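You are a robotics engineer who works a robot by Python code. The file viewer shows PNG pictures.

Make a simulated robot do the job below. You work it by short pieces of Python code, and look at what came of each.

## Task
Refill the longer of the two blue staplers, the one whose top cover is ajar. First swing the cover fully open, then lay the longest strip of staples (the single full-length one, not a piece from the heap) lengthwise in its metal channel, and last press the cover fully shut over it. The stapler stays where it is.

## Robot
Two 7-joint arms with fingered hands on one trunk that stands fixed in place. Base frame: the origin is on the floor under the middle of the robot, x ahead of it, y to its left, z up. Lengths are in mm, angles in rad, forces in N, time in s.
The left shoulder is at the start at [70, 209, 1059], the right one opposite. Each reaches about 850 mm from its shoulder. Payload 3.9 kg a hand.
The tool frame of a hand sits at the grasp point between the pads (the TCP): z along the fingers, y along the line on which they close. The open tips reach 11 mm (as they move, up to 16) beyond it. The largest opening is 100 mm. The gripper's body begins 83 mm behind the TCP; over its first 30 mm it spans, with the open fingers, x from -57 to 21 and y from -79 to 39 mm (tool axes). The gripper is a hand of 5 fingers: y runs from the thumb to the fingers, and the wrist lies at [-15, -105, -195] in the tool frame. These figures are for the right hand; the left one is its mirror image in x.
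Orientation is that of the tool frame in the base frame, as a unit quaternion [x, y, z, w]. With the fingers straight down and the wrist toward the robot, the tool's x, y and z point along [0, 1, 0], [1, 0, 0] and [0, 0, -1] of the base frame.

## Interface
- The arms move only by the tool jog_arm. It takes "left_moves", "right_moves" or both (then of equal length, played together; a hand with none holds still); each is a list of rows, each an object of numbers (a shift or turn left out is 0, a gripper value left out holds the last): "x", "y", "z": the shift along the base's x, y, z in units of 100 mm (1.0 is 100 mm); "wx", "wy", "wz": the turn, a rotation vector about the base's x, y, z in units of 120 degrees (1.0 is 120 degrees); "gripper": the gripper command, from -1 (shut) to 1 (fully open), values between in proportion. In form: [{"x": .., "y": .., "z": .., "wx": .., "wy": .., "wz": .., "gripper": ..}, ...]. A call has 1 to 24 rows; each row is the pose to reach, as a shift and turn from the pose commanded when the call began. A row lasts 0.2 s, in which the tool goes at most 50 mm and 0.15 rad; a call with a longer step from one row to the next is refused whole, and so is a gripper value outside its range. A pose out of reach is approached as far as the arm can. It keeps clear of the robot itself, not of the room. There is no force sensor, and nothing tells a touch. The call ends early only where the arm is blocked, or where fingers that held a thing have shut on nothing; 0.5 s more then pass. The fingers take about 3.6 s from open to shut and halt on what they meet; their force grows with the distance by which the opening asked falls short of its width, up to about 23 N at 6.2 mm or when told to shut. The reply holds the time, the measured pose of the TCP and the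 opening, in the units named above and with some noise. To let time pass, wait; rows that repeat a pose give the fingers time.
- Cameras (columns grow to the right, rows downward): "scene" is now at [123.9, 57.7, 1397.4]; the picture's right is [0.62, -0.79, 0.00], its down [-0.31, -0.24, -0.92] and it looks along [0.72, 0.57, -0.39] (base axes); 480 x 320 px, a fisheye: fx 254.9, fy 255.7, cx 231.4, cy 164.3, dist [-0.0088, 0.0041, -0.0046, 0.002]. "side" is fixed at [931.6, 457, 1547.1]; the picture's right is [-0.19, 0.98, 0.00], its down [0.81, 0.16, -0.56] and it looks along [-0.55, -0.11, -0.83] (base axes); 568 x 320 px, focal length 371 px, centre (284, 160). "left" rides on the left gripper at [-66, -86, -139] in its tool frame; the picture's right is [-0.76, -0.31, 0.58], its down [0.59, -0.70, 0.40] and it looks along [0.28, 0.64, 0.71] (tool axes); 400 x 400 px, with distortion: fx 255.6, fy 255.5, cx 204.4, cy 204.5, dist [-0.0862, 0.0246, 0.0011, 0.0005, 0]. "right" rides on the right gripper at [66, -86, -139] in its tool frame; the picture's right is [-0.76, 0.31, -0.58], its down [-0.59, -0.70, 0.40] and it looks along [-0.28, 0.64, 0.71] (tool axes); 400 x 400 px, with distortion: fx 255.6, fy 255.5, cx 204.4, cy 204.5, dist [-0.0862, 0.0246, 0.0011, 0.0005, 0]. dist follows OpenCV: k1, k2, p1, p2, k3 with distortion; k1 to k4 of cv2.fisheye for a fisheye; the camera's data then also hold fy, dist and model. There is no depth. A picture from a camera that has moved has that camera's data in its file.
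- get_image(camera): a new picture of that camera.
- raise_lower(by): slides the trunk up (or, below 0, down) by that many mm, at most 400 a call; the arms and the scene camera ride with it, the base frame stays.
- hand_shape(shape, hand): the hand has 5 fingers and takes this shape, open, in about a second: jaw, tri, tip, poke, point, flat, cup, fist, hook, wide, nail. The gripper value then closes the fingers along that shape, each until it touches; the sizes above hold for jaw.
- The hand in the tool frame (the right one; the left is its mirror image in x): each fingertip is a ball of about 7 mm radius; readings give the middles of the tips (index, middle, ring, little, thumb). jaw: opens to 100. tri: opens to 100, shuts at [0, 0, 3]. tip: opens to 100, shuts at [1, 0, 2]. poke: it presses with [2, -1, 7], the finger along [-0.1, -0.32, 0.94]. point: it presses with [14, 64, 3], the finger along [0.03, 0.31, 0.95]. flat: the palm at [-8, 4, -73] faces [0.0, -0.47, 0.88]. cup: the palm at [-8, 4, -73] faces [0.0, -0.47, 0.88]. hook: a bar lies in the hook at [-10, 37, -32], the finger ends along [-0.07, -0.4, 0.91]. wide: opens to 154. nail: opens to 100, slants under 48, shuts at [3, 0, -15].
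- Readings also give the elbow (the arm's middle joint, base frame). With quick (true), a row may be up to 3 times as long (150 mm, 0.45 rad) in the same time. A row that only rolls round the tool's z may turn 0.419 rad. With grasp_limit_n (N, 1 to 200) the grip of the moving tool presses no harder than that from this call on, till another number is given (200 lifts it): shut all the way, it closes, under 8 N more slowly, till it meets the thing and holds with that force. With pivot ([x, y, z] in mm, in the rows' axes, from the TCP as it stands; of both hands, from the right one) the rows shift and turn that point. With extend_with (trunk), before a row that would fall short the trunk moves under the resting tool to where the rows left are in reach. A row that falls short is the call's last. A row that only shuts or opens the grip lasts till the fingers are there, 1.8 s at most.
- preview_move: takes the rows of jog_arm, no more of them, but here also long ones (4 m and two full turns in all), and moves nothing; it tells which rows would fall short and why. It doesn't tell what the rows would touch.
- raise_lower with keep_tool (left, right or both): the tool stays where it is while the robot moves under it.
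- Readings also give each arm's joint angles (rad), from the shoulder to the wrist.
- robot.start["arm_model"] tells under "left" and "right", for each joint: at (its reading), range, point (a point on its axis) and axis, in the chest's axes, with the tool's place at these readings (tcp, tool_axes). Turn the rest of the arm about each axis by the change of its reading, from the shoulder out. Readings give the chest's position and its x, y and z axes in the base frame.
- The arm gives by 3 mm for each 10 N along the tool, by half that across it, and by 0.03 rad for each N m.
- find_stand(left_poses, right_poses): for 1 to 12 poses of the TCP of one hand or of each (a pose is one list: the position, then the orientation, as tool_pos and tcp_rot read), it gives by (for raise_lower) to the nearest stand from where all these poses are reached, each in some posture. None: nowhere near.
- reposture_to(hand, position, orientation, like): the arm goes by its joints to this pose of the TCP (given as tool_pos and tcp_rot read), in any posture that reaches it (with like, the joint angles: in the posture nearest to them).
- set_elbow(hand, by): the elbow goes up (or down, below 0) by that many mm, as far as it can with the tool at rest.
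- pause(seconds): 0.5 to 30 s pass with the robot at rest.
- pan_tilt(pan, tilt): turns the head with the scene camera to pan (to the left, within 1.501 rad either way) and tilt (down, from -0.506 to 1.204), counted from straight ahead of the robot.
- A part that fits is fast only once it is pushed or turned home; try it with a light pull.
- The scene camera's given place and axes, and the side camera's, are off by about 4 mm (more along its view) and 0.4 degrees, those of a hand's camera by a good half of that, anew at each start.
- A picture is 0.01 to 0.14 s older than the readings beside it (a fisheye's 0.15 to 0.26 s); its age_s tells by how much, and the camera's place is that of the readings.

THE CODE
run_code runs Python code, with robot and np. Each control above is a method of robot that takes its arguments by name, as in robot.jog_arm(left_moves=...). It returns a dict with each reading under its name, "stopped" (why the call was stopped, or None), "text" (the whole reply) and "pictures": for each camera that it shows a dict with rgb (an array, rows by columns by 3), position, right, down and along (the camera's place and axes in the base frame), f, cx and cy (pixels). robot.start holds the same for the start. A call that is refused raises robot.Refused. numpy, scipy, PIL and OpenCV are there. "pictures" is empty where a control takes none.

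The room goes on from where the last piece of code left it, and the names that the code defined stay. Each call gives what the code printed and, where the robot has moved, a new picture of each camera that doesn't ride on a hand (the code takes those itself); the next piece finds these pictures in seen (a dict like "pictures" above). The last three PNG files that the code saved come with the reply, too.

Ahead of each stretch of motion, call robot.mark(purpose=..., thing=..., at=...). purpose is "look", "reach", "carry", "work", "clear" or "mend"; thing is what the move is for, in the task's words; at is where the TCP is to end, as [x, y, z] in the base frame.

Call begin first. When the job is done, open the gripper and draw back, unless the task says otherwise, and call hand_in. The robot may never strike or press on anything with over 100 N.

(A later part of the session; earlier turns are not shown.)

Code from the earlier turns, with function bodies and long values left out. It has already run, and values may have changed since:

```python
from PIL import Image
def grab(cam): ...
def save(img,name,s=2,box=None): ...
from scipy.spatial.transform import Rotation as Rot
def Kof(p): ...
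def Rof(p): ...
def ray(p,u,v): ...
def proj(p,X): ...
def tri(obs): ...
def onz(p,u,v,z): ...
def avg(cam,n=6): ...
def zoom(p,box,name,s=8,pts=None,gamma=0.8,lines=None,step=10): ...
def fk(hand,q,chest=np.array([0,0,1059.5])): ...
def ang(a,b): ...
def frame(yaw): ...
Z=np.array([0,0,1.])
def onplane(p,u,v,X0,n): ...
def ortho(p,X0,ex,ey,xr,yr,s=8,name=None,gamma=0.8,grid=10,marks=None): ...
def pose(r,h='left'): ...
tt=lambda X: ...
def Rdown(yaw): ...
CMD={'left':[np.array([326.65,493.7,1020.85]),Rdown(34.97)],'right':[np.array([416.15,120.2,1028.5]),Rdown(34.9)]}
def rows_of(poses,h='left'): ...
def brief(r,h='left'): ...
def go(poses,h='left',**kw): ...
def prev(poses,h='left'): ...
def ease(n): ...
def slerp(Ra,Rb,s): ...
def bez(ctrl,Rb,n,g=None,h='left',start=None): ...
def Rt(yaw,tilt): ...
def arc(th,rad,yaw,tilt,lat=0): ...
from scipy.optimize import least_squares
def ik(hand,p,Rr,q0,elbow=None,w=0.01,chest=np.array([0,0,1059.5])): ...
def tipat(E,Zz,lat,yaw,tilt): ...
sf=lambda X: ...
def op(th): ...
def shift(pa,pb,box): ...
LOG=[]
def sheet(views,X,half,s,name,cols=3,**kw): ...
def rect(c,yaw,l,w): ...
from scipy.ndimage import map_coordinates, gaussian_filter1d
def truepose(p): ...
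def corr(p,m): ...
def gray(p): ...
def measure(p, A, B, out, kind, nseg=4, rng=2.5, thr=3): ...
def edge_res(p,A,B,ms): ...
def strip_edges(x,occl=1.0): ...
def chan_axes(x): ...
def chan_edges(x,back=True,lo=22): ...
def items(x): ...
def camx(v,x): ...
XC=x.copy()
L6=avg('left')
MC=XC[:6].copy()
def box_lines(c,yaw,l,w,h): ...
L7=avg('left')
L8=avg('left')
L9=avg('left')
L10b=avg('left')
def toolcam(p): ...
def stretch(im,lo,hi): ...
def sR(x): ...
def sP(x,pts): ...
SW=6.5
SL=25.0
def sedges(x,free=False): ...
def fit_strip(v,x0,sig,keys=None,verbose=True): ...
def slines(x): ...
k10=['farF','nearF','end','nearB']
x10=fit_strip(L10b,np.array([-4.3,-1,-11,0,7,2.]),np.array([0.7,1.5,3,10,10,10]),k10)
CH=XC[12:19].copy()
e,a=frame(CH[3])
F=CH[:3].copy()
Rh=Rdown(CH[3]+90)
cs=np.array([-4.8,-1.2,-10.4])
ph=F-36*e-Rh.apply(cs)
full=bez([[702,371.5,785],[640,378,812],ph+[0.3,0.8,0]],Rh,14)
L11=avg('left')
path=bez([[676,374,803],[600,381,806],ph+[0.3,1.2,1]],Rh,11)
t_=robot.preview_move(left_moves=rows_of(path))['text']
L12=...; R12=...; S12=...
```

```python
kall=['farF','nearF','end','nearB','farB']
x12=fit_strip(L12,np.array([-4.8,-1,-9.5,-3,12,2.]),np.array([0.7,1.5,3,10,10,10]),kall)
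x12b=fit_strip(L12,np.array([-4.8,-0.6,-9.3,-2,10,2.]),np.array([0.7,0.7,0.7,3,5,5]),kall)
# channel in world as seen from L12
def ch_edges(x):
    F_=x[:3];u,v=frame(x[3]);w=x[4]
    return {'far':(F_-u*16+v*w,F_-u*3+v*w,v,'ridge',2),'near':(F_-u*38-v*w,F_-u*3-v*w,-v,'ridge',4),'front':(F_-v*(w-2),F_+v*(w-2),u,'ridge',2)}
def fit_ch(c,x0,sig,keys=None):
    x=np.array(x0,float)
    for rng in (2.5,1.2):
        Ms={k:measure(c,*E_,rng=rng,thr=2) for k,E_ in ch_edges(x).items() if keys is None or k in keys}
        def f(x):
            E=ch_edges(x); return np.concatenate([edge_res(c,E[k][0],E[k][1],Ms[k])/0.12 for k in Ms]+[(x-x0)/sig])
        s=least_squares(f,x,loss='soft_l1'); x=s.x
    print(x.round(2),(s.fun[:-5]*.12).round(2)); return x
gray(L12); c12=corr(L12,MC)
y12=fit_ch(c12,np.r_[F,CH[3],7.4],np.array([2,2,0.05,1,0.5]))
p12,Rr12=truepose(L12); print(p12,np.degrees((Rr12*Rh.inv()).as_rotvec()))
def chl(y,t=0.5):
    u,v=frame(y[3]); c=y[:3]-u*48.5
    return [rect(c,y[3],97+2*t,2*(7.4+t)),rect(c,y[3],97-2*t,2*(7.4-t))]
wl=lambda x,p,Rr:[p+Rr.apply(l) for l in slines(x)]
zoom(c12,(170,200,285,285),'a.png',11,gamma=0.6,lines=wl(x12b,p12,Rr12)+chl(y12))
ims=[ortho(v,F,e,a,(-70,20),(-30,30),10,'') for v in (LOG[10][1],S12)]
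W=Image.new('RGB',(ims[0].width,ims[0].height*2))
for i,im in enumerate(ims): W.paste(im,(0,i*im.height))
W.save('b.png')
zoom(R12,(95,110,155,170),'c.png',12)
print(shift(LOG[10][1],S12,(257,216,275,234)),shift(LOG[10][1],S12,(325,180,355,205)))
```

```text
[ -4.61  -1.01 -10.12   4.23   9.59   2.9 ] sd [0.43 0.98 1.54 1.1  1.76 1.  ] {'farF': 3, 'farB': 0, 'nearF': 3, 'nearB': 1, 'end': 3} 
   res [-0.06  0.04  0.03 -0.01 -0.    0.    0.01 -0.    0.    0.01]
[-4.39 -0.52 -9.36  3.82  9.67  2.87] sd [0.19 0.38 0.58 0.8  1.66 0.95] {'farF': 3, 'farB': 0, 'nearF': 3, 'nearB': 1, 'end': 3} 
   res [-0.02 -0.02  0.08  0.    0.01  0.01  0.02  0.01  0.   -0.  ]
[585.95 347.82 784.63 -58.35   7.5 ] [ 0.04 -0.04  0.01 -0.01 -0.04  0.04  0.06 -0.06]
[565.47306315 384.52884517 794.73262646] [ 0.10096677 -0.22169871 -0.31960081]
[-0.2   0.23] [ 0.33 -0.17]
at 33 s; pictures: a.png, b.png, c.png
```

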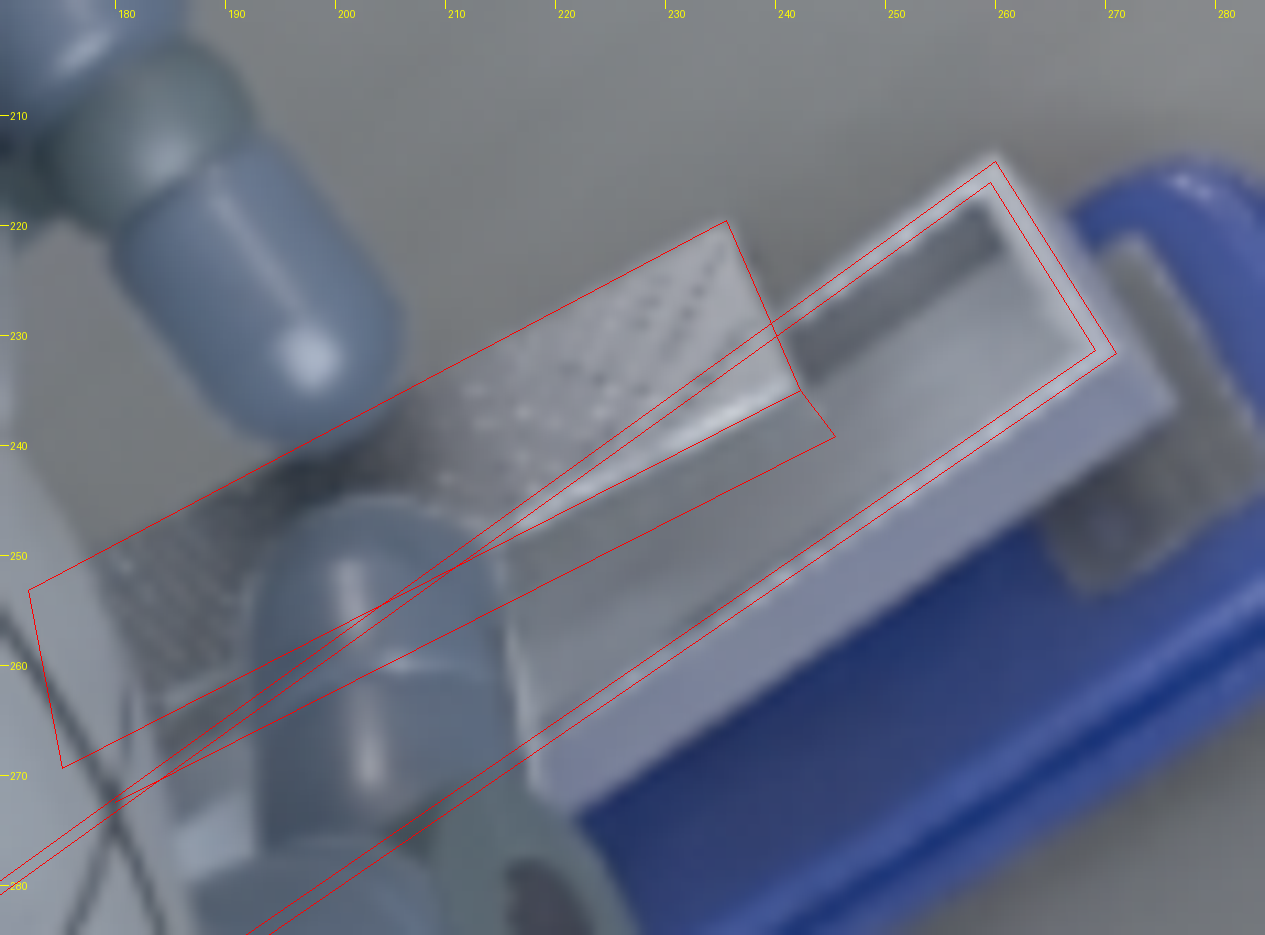

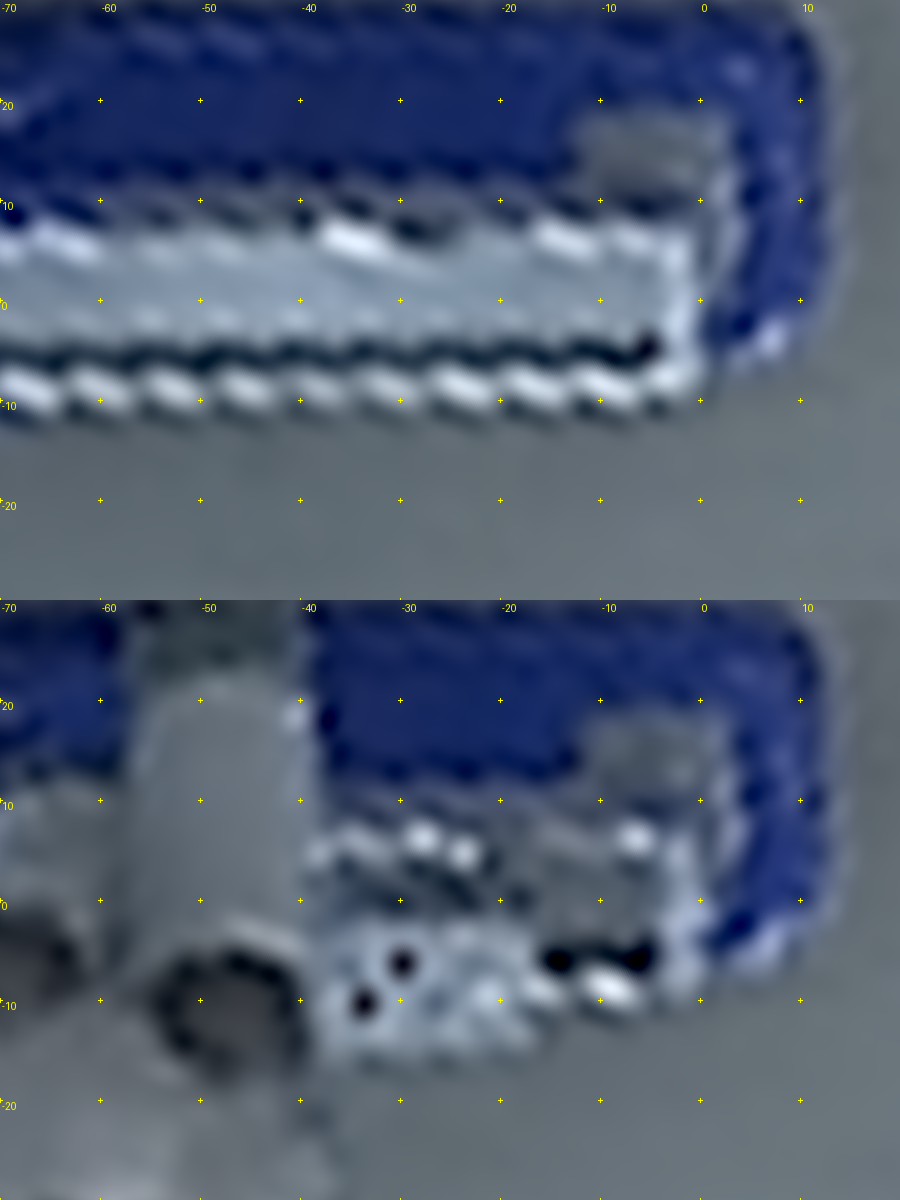

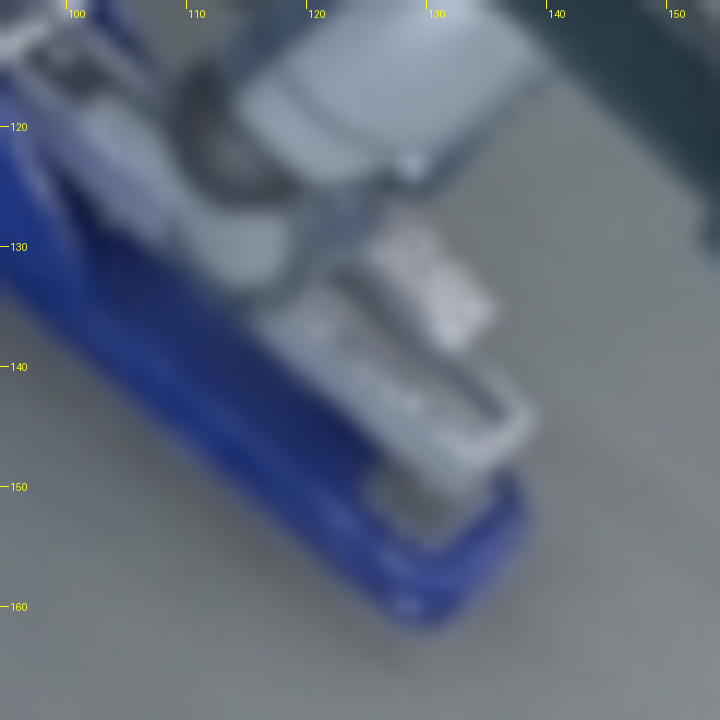

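```python
Sref={**LOG[10][1],'rgb':np.mean([LOG[i][1]['rgb'] for i in range(6,13)],0)}
def prof(v,e0,e1,ch='g',F_=None,yr=(-25,25)):
    A,xs,ys=ortho(v,F if F_ is None else F_,e,a,(e0,e1),yr,10)
    A=A.mean(1); val=A[:,:2].mean(1) if ch=='g' else A[:,2]-A[:,0]
    return ys[::-1],val[::-1]
def pk(ys,val,lo,hi,kind):
    sc={'rise':gaussian_filter1d(val,8,order=1),'fall':-gaussian_filter1d(val,8,order=1),'ridge':gaussian_filter1d(val,6)}[kind]
    m=(ys>lo)&(ys<hi); return round(float(ys[m][np.argmax(sc[m])]),2)
for nm,v in (('ref',Sref),('now',S12)):
    for e0,e1 in ((-14,-5),(-26,-18),(-36,-26),(-36,-18),(-75,-45)):
        ys,g=prof(v,e0,e1); _,b=prof(v,e0,e1,'b'); y2,b2=prof(v,e0,e1,'b',yr=(15,40))
        print(nm,(e0,e1),'near ridge',pk(ys,g,-11,-6,'ridge'),'far ridge',pk(ys,g,3,8,'ridge'),'blue edge',pk(ys,g,10,15,'fall'),pk(ys,b,8,16,'rise'),'base',pk(y2,b2,22,38,'fall'),'strip',pk(ys,g,-18,-12,'rise'),pk(ys,g,-5,1,'fall'))
def side_app(X): 
    u=proj(S12,X)[0]; Y=onplane(S12,*u,F,Z); return np.array([(Y-F)@e,(Y-F)@a]).round(2)
for x_ in (x12,x12b):
    for xx in (-20,-11):
        print([side_app(p12+Rr12.apply(sP(x_,(xx,yy,0)))) for yy in (-SW,SW)])
u_,v_=frame(y12[3]); print('chan',[side_app(y12[:3]-u_*d) for d in (10,22,31)])
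```

```text
ref (-14, -5) near ridge -8.5 far ridge 5.7 blue edge 12.8 16.0 base 29.7 strip -16.9 -0.0
ref (-26, -18) near ridge -8.6 far ridge 3.3 blue edge 11.8 12.0 base 29.5 strip -16.2 -0.2
ref (-36, -26) near ridge -8.7 far ridge 4.6 blue edge 11.9 11.9 base 29.7 strip -12.0 -0.2
ref (-36, -18) near ridge -8.6 far ridge 4.4 blue edge 11.9 11.9 base 29.6 strip -12.0 -0.2
ref (-75, -45) near ridge -8.9 far ridge 5.0 blue edge 11.8 8.8 base 29.3 strip -12.0 -0.5
now (-14, -5) near ridge -8.9 far ridge 6.0 blue edge 12.3 16.0 base 29.5 strip -12.0 1.0
now (-26, -18) near ridge -9.4 far ridge 5.0 blue edge 11.7 11.8 base 29.6 strip -14.7 -2.0
now (-36, -26) near ridge -8.4 far ridge 5.9 blue edge 11.9 11.6 base 29.7 strip -14.9 -2.2
now (-36, -18) near ridge -8.8 far ridge 5.6 blue edge 11.8 11.7 base 29.7 strip -14.8 -2.1
now (-75, -45) near ridge -10.9 far ridge 3.1 blue edge 11.4 14.7 base 29.7 strip -17.8 1.0
[array([-18.9 , -15.57]), array([-18.2 ,  -1.88])]
[array([-28.2, -15.8]), array([-27.48,  -2.09])]
[array([-19.01, -14.64]), array([-18.31,  -1.01])]
[array([-28.3 , -14.89]), array([-27.58,  -1.23])]
chan [array([-8.49, -0.09]), array([-20.49,  -0.2 ]), array([-29.49,  -0.28])]
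at 33 s; pictures: none, as the robot has not moved
```

```python
xs_=fit_strip(L12,np.array([-4.3,-0.2,-8.9,3.7,9.7,2.9]),np.array([0.7,0.7,0.15,3,2,2]),kall)
def state(v,x,y):
    p,Rr=truepose(v); u,w=frame(y[3]); B=np.stack([u,w,Z])
    g=lambda *q:B@(p+Rr.apply(sP(x,q))-y[:3])
    d=g(-25,0,6)-g(25,0,6); l=g(0,SW,6)-g(0,-SW,6)
    out=dict(front=g(-25,0,6),mid=g(0,0,6),rear=g(25,0,6),fnear=g(-25,-SW,6),ffar=g(-25,SW,6),yaw=np.degrees(np.arctan2(d[1],d[0])),pitch=np.degrees(np.arcsin(-d[2]/50)),roll=np.degrees(np.arcsin(l[2]/13)),B=B,W=p+Rr.apply(sP(x,(-25,0,6))),p=p)
    print({k:np.round(out[k],2) for k in ['front','mid','rear','fnear','ffar','yaw','pitch','roll']}); return out
def step_to(st,dfront,dyaw=0,droll=0,dpitch=0):
    B=st['B']; dR=Rot.from_rotvec(np.radians(dyaw*Z+droll*B[0]+dpitch*B[1]))
    arm=st['p']-st['W']; dp=B.T@np.array(dfront,float)+dR.apply(arm)-arm
    return CMD['left'][0]+dp,dR*CMD['left'][1]
st=state(L12,xs_,y12)
tp_,tR=step_to(st,[0,-1.2-st['front'][1],2.2-st['front'][2]],-st['yaw'],1.0)
print(tp_-CMD['left'][0])
r13=go(bez([tp_],tR,3))
def look(xp,yp,keys=kall,sig=np.array([0.5,0.7,0.15,3,1.5,2])):
    v,s_=avg('left',6),avg('side',6); gray(v)
    x=fit_strip(v,xp,sig,keys); c=corr(v,MC); y=fit_ch(c,yp,np.array([2,2,0.05,0.5,0.1])); st=state(v,x,y)
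    p,Rr=truepose(v); print('tcp',p.round(2),'cmd',CMD['left'][0].round(2))
    zoom(c,(170,195,280,280),'a.png',11,gamma=0.6,lines=wl(x,p,Rr)+chl(y,0.65)); zoom(c,(170,195,280,280),'b.png',11,gamma=0.6)
    ortho(s_,F,e,a,(-70,20),(-30,30),10,'c.png')
    for e0,e1 in ((-26,-18),(-36,-26)):
        ys,g=prof(s_,e0,e1); print('side strip',pk(ys,g,-16,-7,'rise'),pk(ys,g,-4,5,'fall'))
    print('model',[[ (side_app(p+Rr.apply(sP(x,(xx,yy,0))))-side_app(y[:3]-frame(y[3])[0]*25)*[0,1]-[0,1.35]).round(2) for yy in (-SW,SW)] for xx in (-16,-7)])
    return v,s_,x,y,st
L13,S13,x13,y13,st=look(xs_,y12)
```

```text
[-4.27 -0.23 -8.9   3.53  9.51  2.96] sd [0.1  0.12 0.15 0.71 1.26 0.72] {'farF': 3, 'farB': 0, 'nearF': 3, 'nearB': 1, 'end': 3} 
   res [-0.09 -0.    0.09 -0.01 -0.01 -0.    0.03 -0.    0.    0.01]
{'front': array([-14.15,  -0.39,   8.97]), 'mid': array([-38.75,   1.23,  13.1 ]), 'rear': array([-63.36,   2.84,  17.22]), 'fnear': array([-14.51,  -6.87,   9.34]), 'ffar': array([-13.78,   6.09,   8.61]), 'yaw': np.float64(-3.75), 'pitch': np.float64(9.5), 'roll': np.float64(-3.24)}
[-2.3079604  -1.32326078 -6.75047307]
t 33.7 stopped None
left pos [562.6 384.1 789.4] err [-0.5 -0.4  1.2] rot err deg [ 0.15 -0.05  0.09] open 3.9
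tips [[-3.8, 10.0, -14.8], [7.5, -14.8, -47.4], [23.3, -18.4, -53.3], [31.7, -18.1, -59.9], [-1.6, -12.4, -14.9]]
q [2.293, -0.183, -0.483, 1.866, -1.072, 0.197, 1.559] elbow [304.7, 169.3, 1228.0] chest [0.5, 0.8, 1059.3]
[-4.27 -0.51 -8.89  1.55  9.88  2.84] sd [0.1  0.12 0.15 0.77 1.18 0.69] {'farF': 3, 'farB': 0, 'nearF': 2, 'nearB': 1, 'end': 3} 
   res [ 0.07 -0.04 -0.04 -0.05  0.05 -0.02  0.01 -0.1   0.09]
[585.5  347.54 784.63 -58.1    7.55] [-0.06  0.03 -0.09  0.01  0.02  0.02  0.15 -0.15]
{'front': array([-14.12,  -1.09,   2.92]), 'mid': array([-38.75,  -1.25,   7.22]), 'rear': array([-63.37,  -1.42,  11.51]), 'fnear': array([-14.07,  -7.59,   2.95]), 'ffar': array([-14.17,   5.41,   2.89]), 'yaw': np.float64(0.39), 'pitch': np.float64(9.89), 'roll': np.float64(-0.27)}
tcp [562.68 382.82 788.87] cmd [563.06 384.55 788.25]
side strip -14.5 -0.3
side strip -14.8 -1.6
model [[array([-21.77, -13.91]), array([-22.04,  -0.71])], [array([-31.  , -14.85]), array([-31.27,  -1.61])]]
at 34 s; pictures: scene, side, a.png, b.png, c.png
```

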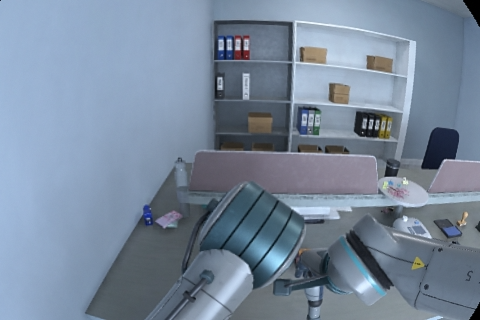

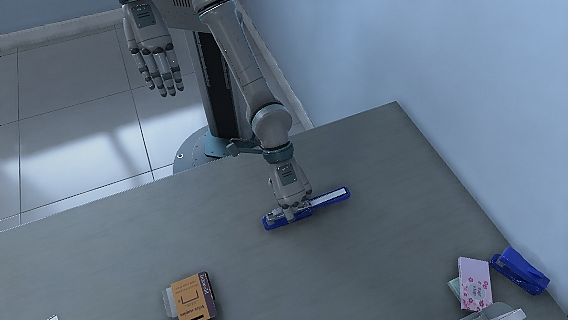

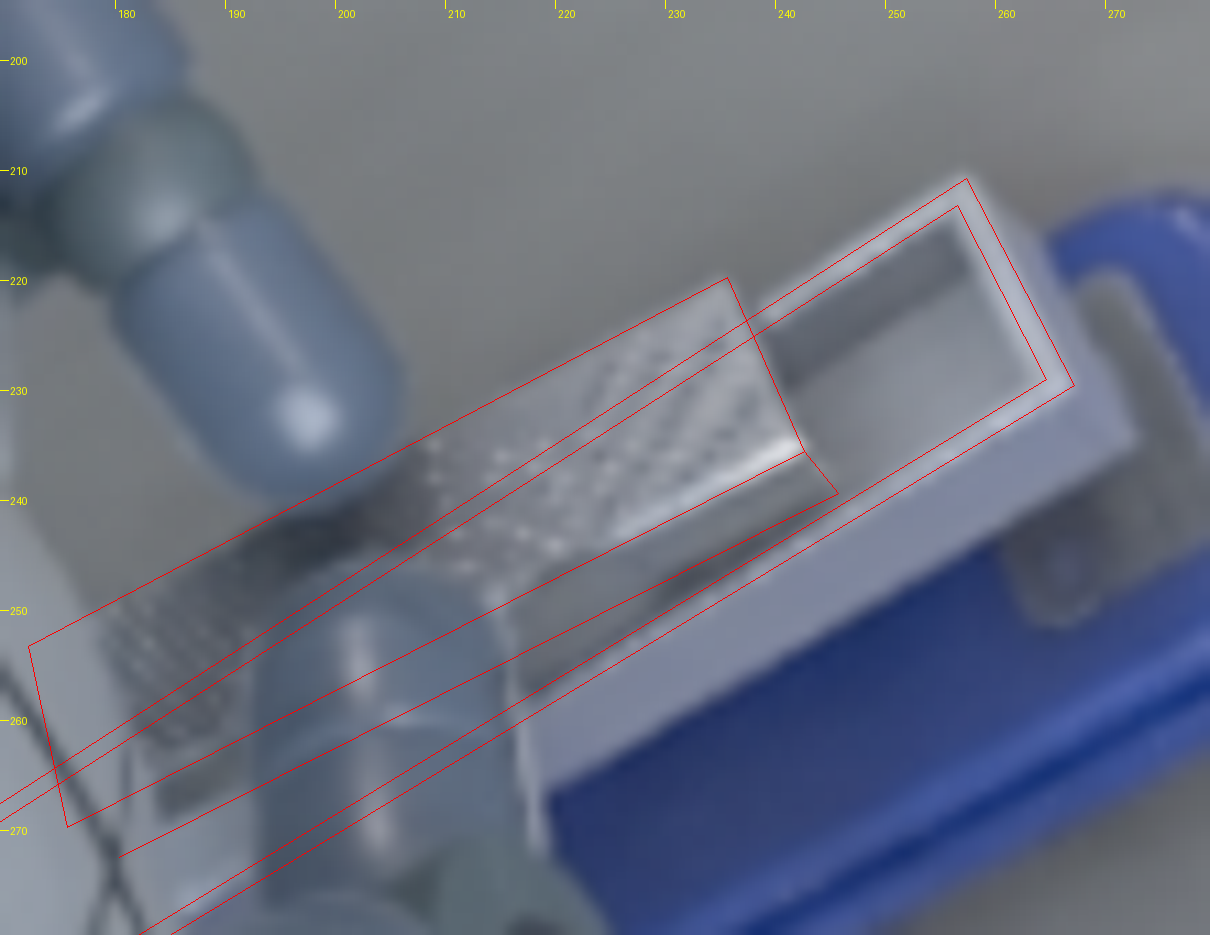

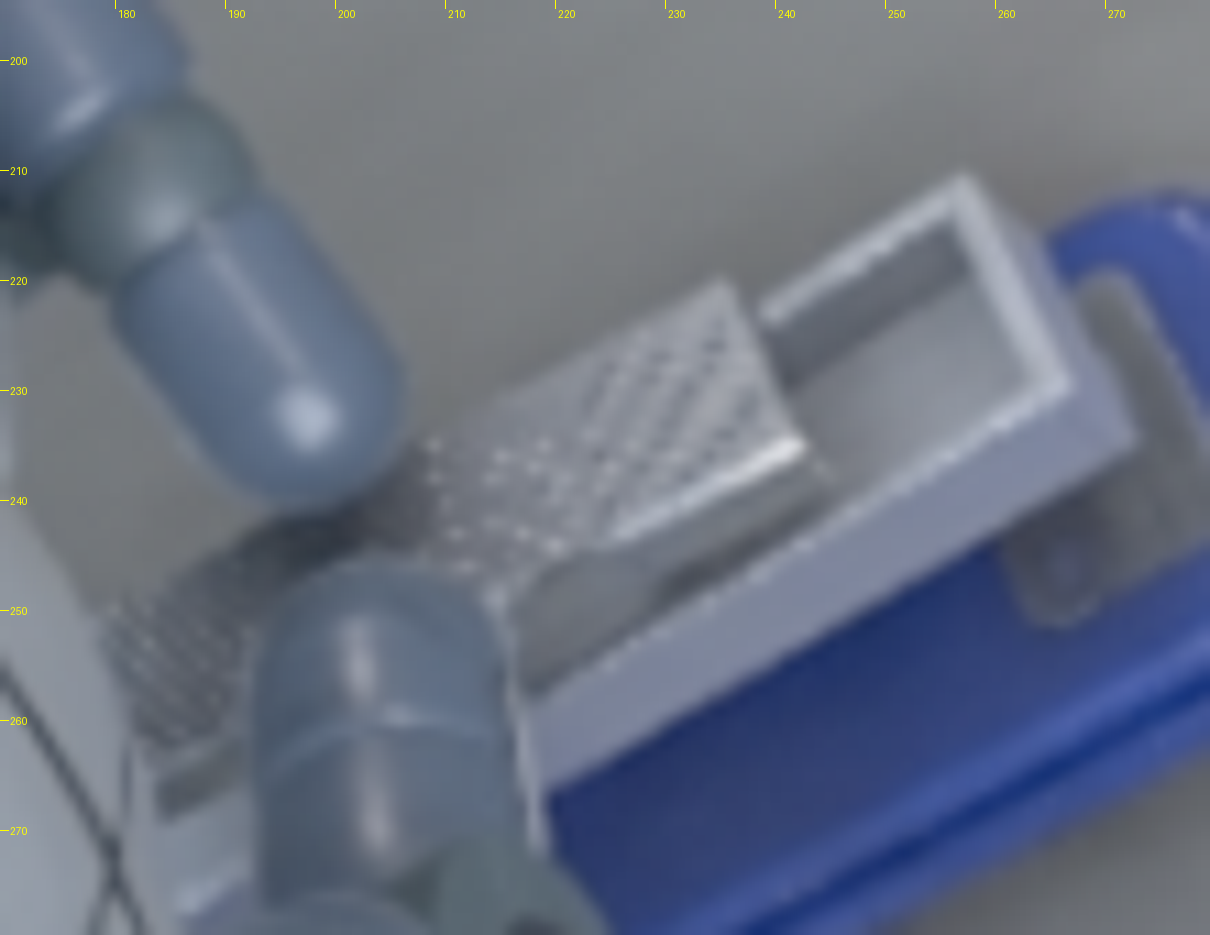

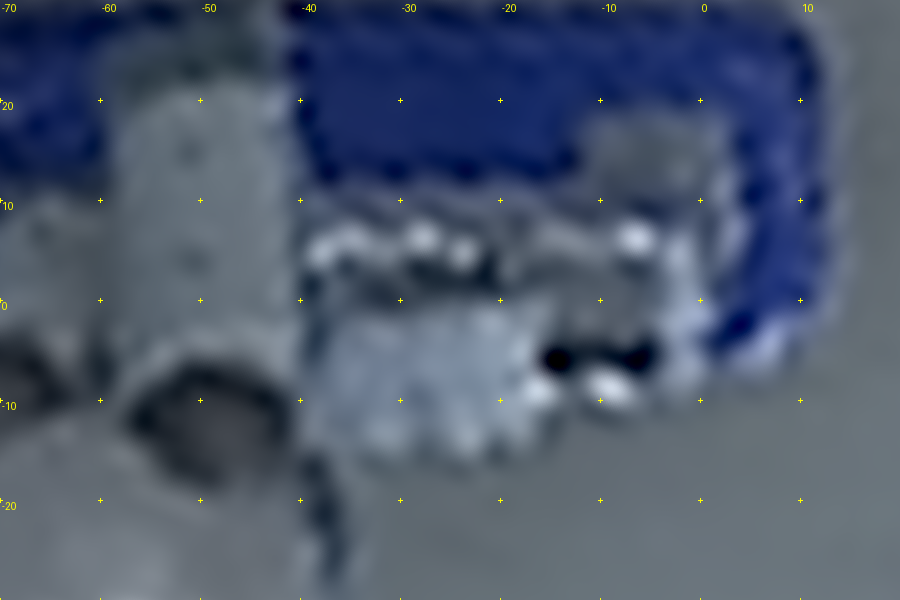

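```python
tp_,tR=step_to(st,[0,-0.05-st['front'][1],0.9-st['front'][2]],0,0)
r14=go([(tp_,tR)])
L14,S14,x14,y14,st=look(x13,y13)
```

```text
t 34.3 stopped None
left pos [563.7 384.3 786.6] err [-0.2 -0.8  0.4] rot err deg [ 0.15 -0.05  0.09] open 3.9
tips [[-3.8, 10.0, -14.8], [7.5, -14.8, -47.4], [23.3, -18.4, -53.3], [31.7, -18.1, -59.9], [-1.6, -12.4, -14.9]]
q [2.281, -0.187, -0.487, 1.861, -1.065, 0.204, 1.557] elbow [305.9, 167.6, 1227.7] chest [0.5, 0.8, 1059.3]
[-4.38 -0.53 -8.89  1.45  9.1   3.27] sd [0.13 0.12 0.15 0.82 1.41 0.82] {'farF': 3, 'farB': 0, 'nearF': 2, 'nearB': 1, 'end': 3} 
   res [ 0.13 -0.06 -0.06 -0.03  0.07 -0.06  0.07  0.06 -0.25]
[584.55 348.06 784.63 -58.03   7.53] [ 0.01 -0.   -0.09  0.03  0.14 -0.04  0.1  -0.09]
{'front': array([-14.  ,  -0.22,   0.34]), 'mid': array([-38.68,  -0.16,   4.32]), 'rear': array([-63.37,  -0.11,   8.3 ]), 'fnear': array([-14.01,  -6.72,   0.37]), 'ffar': array([-13.99,   6.28,   0.31]), 'yaw': np.float64(-0.13), 'pitch': np.float64(9.16), 'roll': np.float64(-0.25)}
tcp [562.54 384.   785.99] cmd [563.93 385.1  786.23]
side strip -11.7 1.4
side strip -12.7 -0.0
model [[array([-22.37, -11.66]), array([-22.53,   1.5 ])], [array([-31.57, -12.47]), array([-31.73,   0.72])]]
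at 34 s; pictures: scene, side, a.png, b.png, c.png
```

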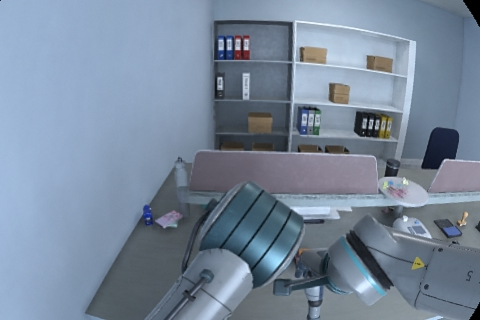

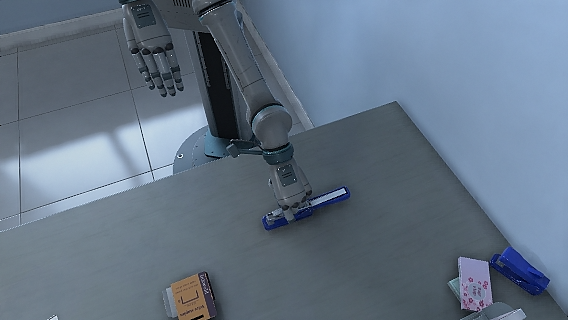

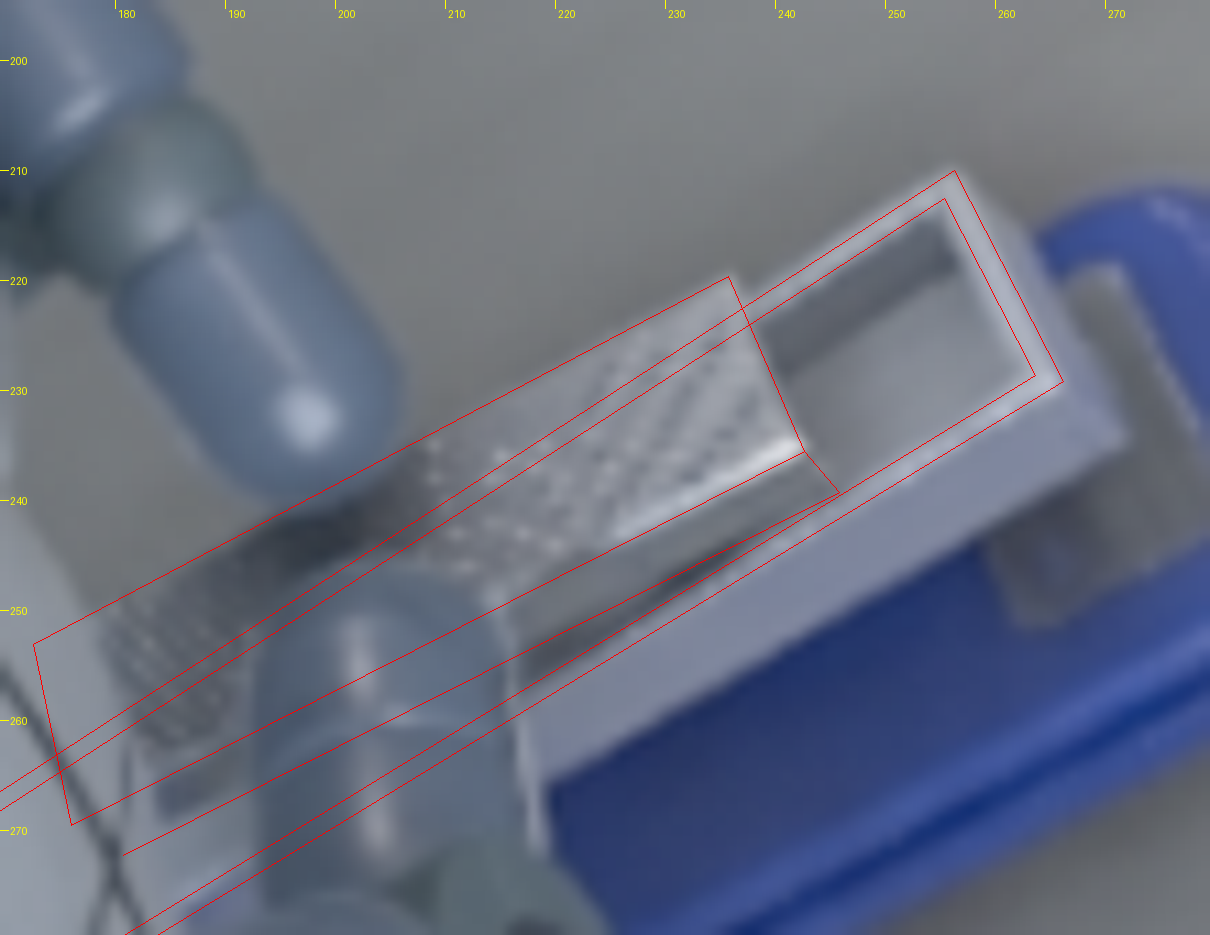

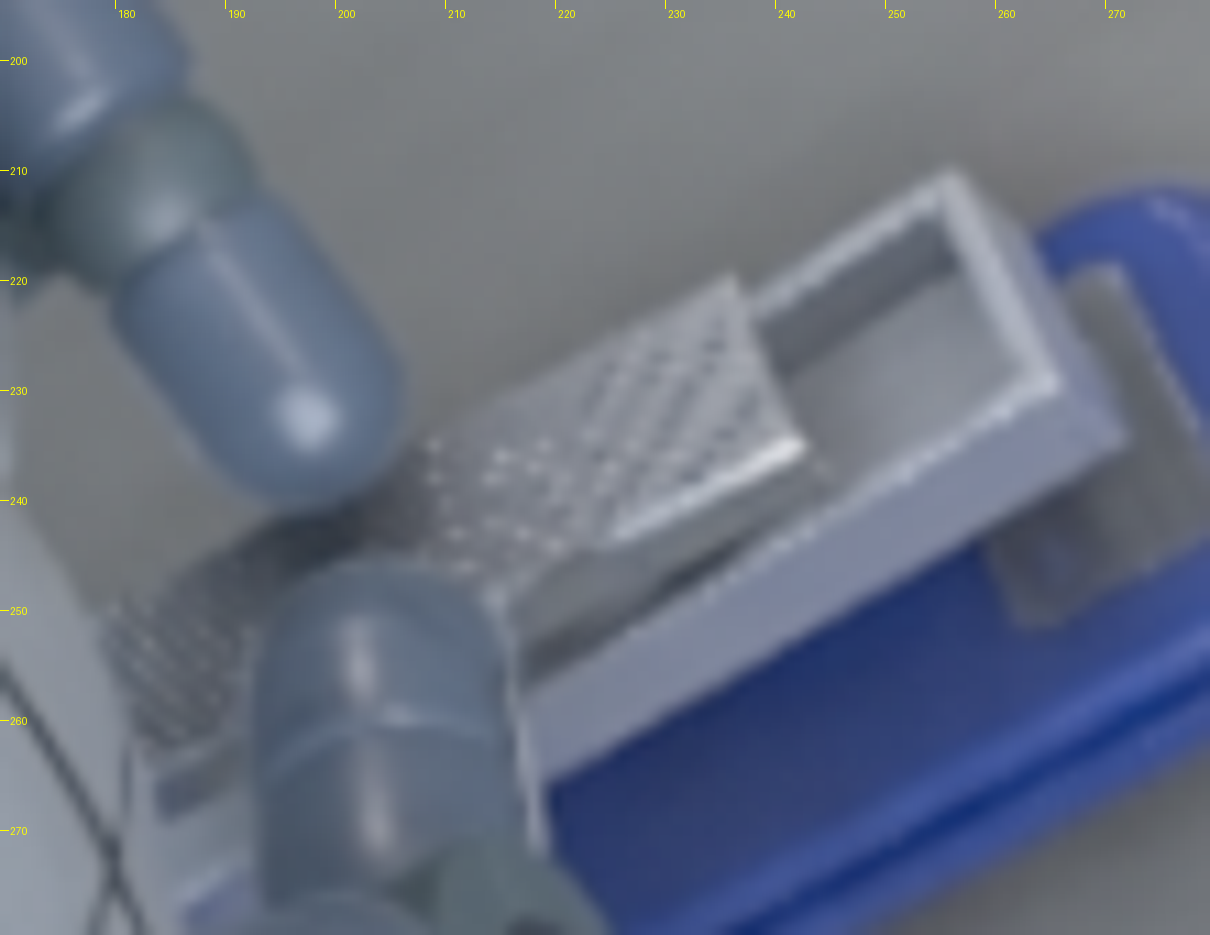

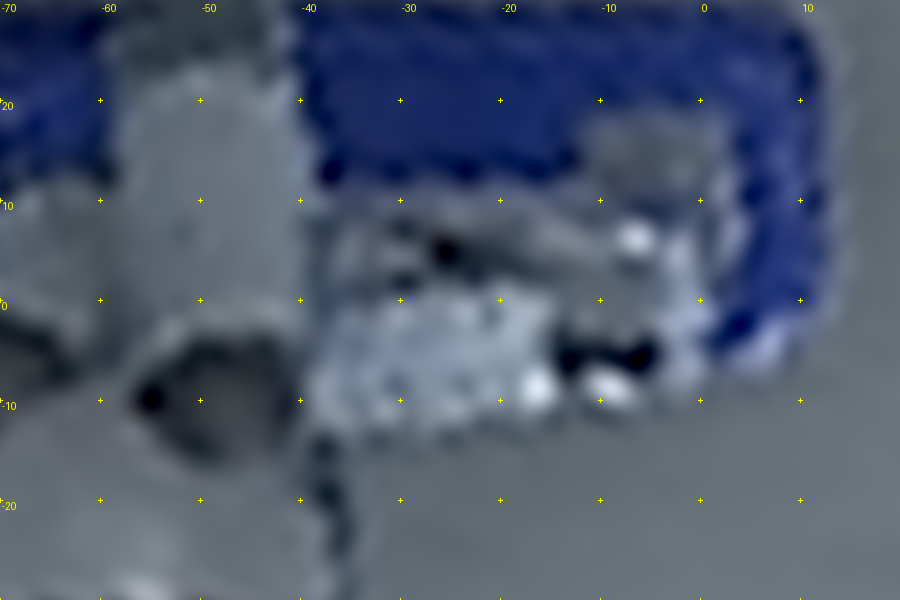

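```python
r15=go([step_to(st,[0,0.33,-0.5]),step_to(st,[0,0.35,-2.7])])
L15,S15,x15,y15,st=look(x14,y14)
print('in-hand shift',shift(L14,L15,(218,224,240,243)),shift(L14,L15,(180,246,192,266)))
```

```text
t 34.9 stopped None
left pos [563.3 384.2 784.3] err [-0.9 -1.1  0.8] rot err deg [0.05 0.   0.09] open 3.9
tips [[-3.8, 10.0, -14.8], [7.5, -14.8, -47.4], [23.3, -18.4, -53.3], [31.7, -18.1, -59.9], [-1.6, -12.4, -14.9]]
q [2.272, -0.192, -0.492, 1.861, -1.058, 0.211, 1.555] elbow [306.5, 167.4, 1225.1] chest [0.5, 0.7, 1059.3]
[-4.14 -0.28 -8.91  0.53  7.8   2.84] sd [0.12 0.12 0.15 0.88 1.44 0.83] {'farF': 3, 'farB': 0, 'nearF': 3, 'nearB': 1, 'end': 3} 
   res [-0.09 -0.08  0.23  0.02  0.01 -0.1   0.05  0.1  -0.09  0.01]
[584.85 348.21 784.63 -57.95   7.54] [ 0.05 -0.05  0.18 -0.12 -0.12  0.08 -0.05  0.05]
{'front': array([-14.  ,  -0.39,  -0.44]), 'mid': array([-38.77,  -0.49,   3.  ]), 'rear': array([-63.53,  -0.59,   6.44]), 'fnear': array([-13.99,  -6.89,  -0.51]), 'ffar': array([-14.02,   6.11,  -0.36]), 'yaw': np.float64(0.24), 'pitch': np.float64(7.9), 'roll': np.float64(0.67)}
tcp [562.25 383.73 784.67] cmd [564.23 385.28 783.53]
side strip -11.7 1.6
side strip -12.0 1.3
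model [[array([-22.31, -11.48]), array([-22.57,   1.57])], [array([-31.49, -12.25]), array([-31.76,   0.81])]]
in-hand shift [-1.16 -0.36] [-0.29  0.08]
at 35 s; pictures: scene, side, a.png, b.png, c.png
```

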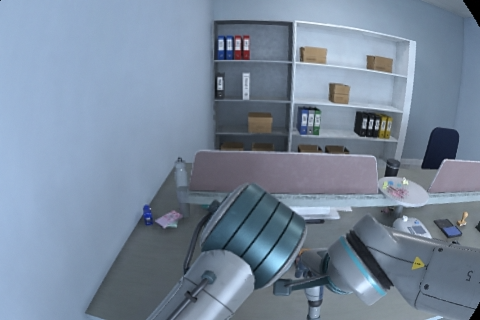

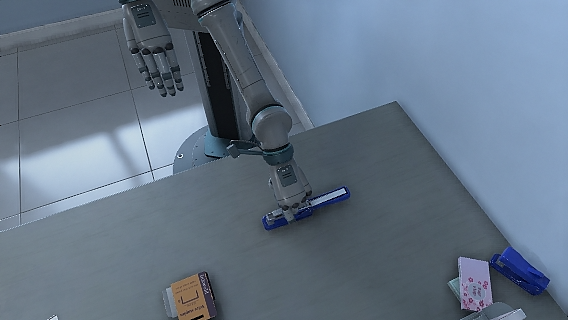

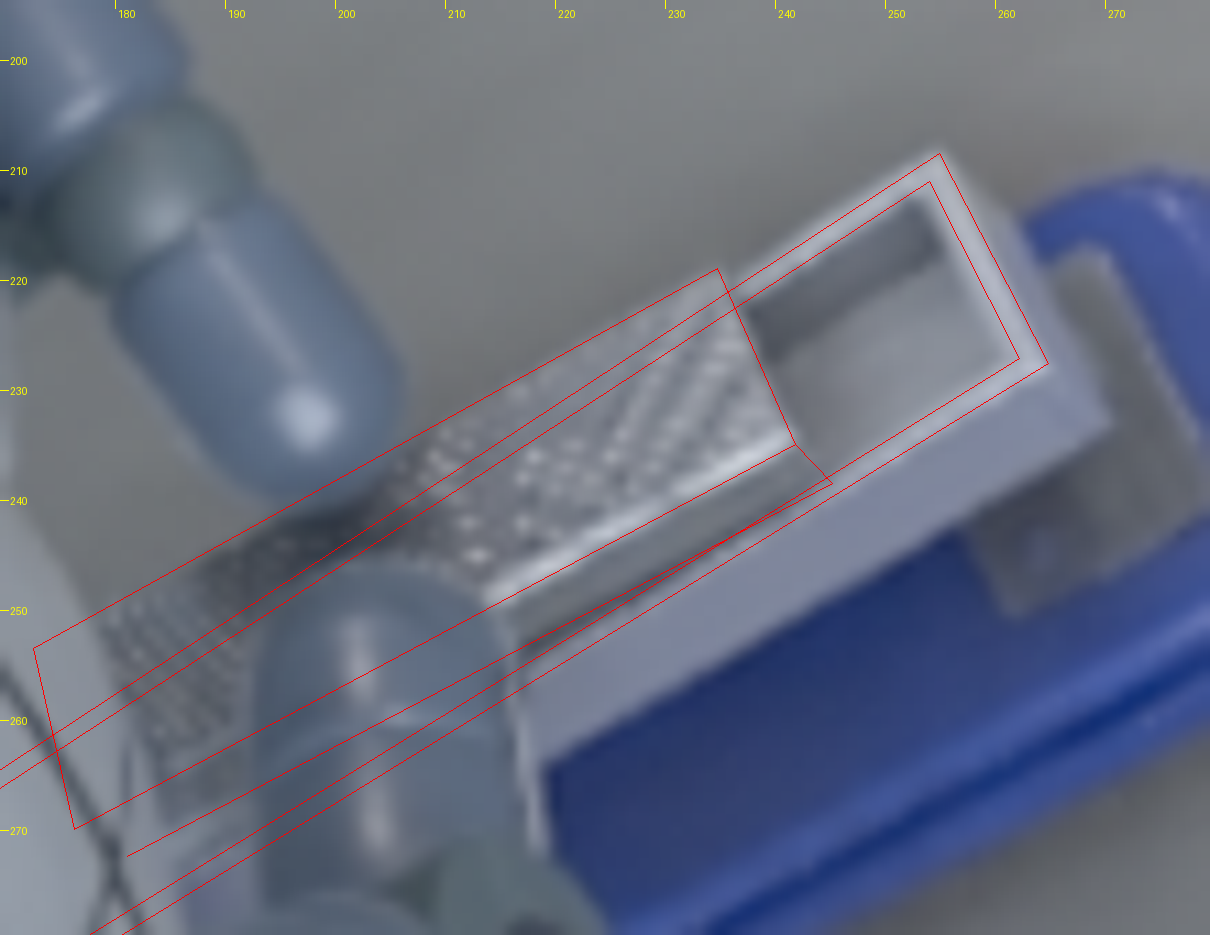

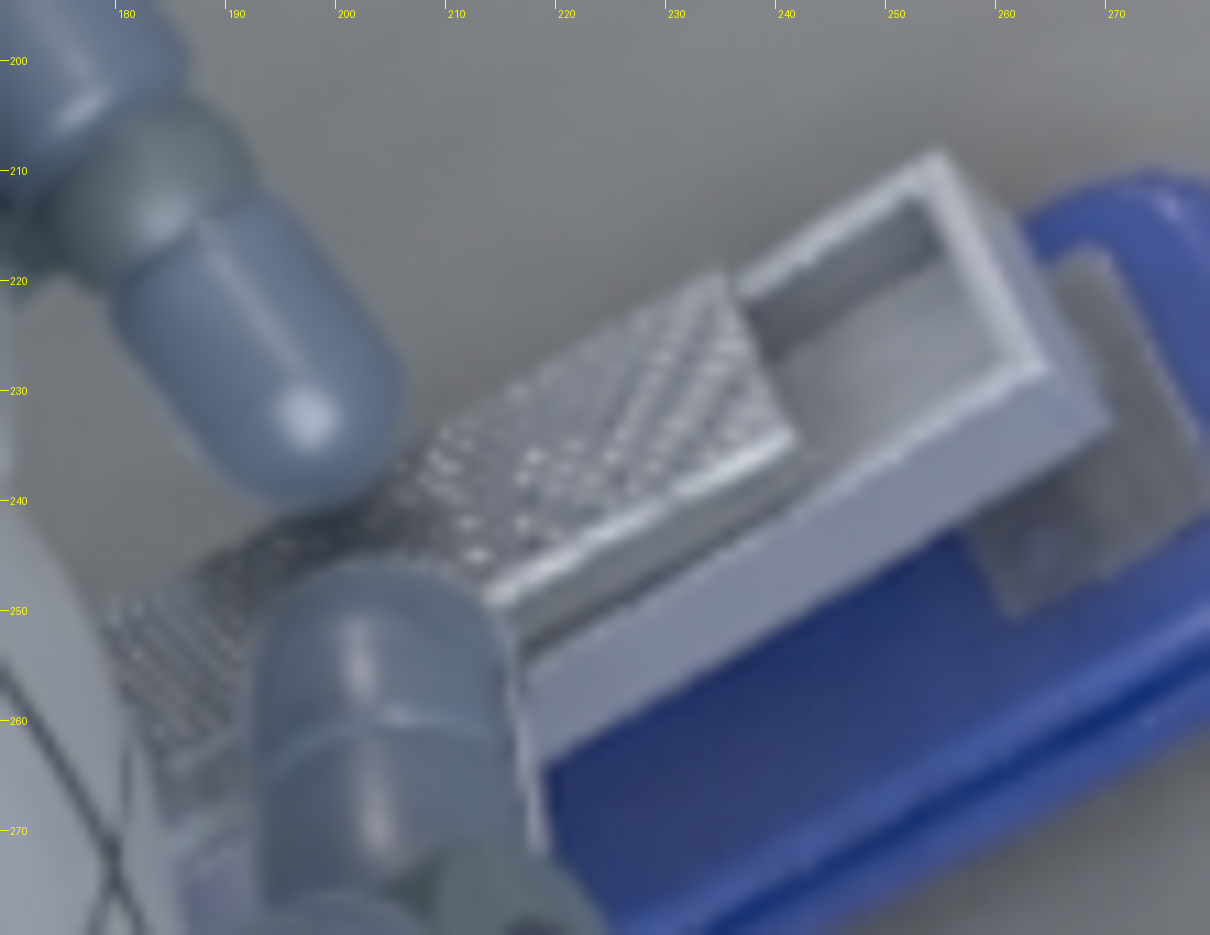

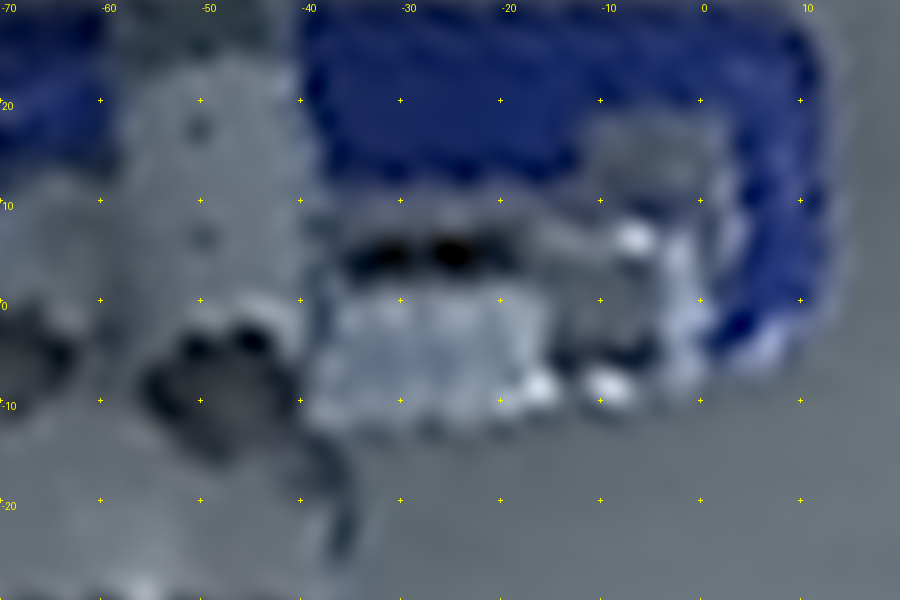

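```python
r16=go([step_to(st,[0,0.7,0])])
L16,S16,x16,y16,st=look(x15,y15)
print('in-hand shift',shift(L15,L16,(218,224,240,243)),shift(L15,L16,(180,246,192,266)),'chan',shift(L15,L16,(244,204,285,240)),shift(L14,L15,(244,204,285,240)))
```

```text
t 35.4 stopped None
left pos [564.4 384.3 783.2] err [-0.4 -1.4 -0.3] rot err deg [-0.   -0.1  -0.07] open 3.9
tips [[-3.8, 10.0, -14.8], [7.5, -14.8, -47.4], [23.3, -18.4, -53.3], [31.7, -18.1, -59.9], [-1.6, -12.4, -14.9]]
q [2.269, -0.188, -0.492, 1.855, -1.058, 0.209, 1.553] elbow [303.8, 168.0, 1221.1] chest [0.6, 0.8, 1059.3]
[-4.33 -0.53 -8.89  1.46  8.97  3.36] sd [0.12 0.12 0.15 0.81 1.39 0.79] {'farF': 3, 'farB': 0, 'nearF': 3, 'nearB': 1, 'end': 3} 
   res [ 0.1   0.01 -0.08 -0.09 -0.    0.59 -0.06 -0.   -0.11  0.09]
[586.21 348.3  784.63 -58.03   7.52] [-0.05  0.06  0.05 -0.17  0.11 -0.02 -0.04  0.04]
{'front': array([-14.13,   0.08,  -2.02]), 'mid': array([-38.82,   0.15,   1.89]), 'rear': array([-63.51,   0.21,   5.8 ]), 'fnear': array([-14.14,  -6.42,  -1.99]), 'ffar': array([-14.11,   6.58,  -2.04]), 'yaw': np.float64(-0.15), 'pitch': np.float64(8.99), 'roll': np.float64(-0.25)}
tcp [564.4  384.47 783.56] cmd [564.83 385.65 783.53]
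side strip -9.6 2.7
side strip -10.7 2.4
model [[array([-21.52, -10.21]), array([-21.68,   2.91])], [array([-30.69, -10.99]), array([-30.85,   2.15])]]
in-hand shift [0.91 0.2 ] [ 0.11 -0.01] chan [0.24 0.44] [-1.38 -1.44]
at 35 s; pictures: scene, side, a.png, b.png, c.png
```

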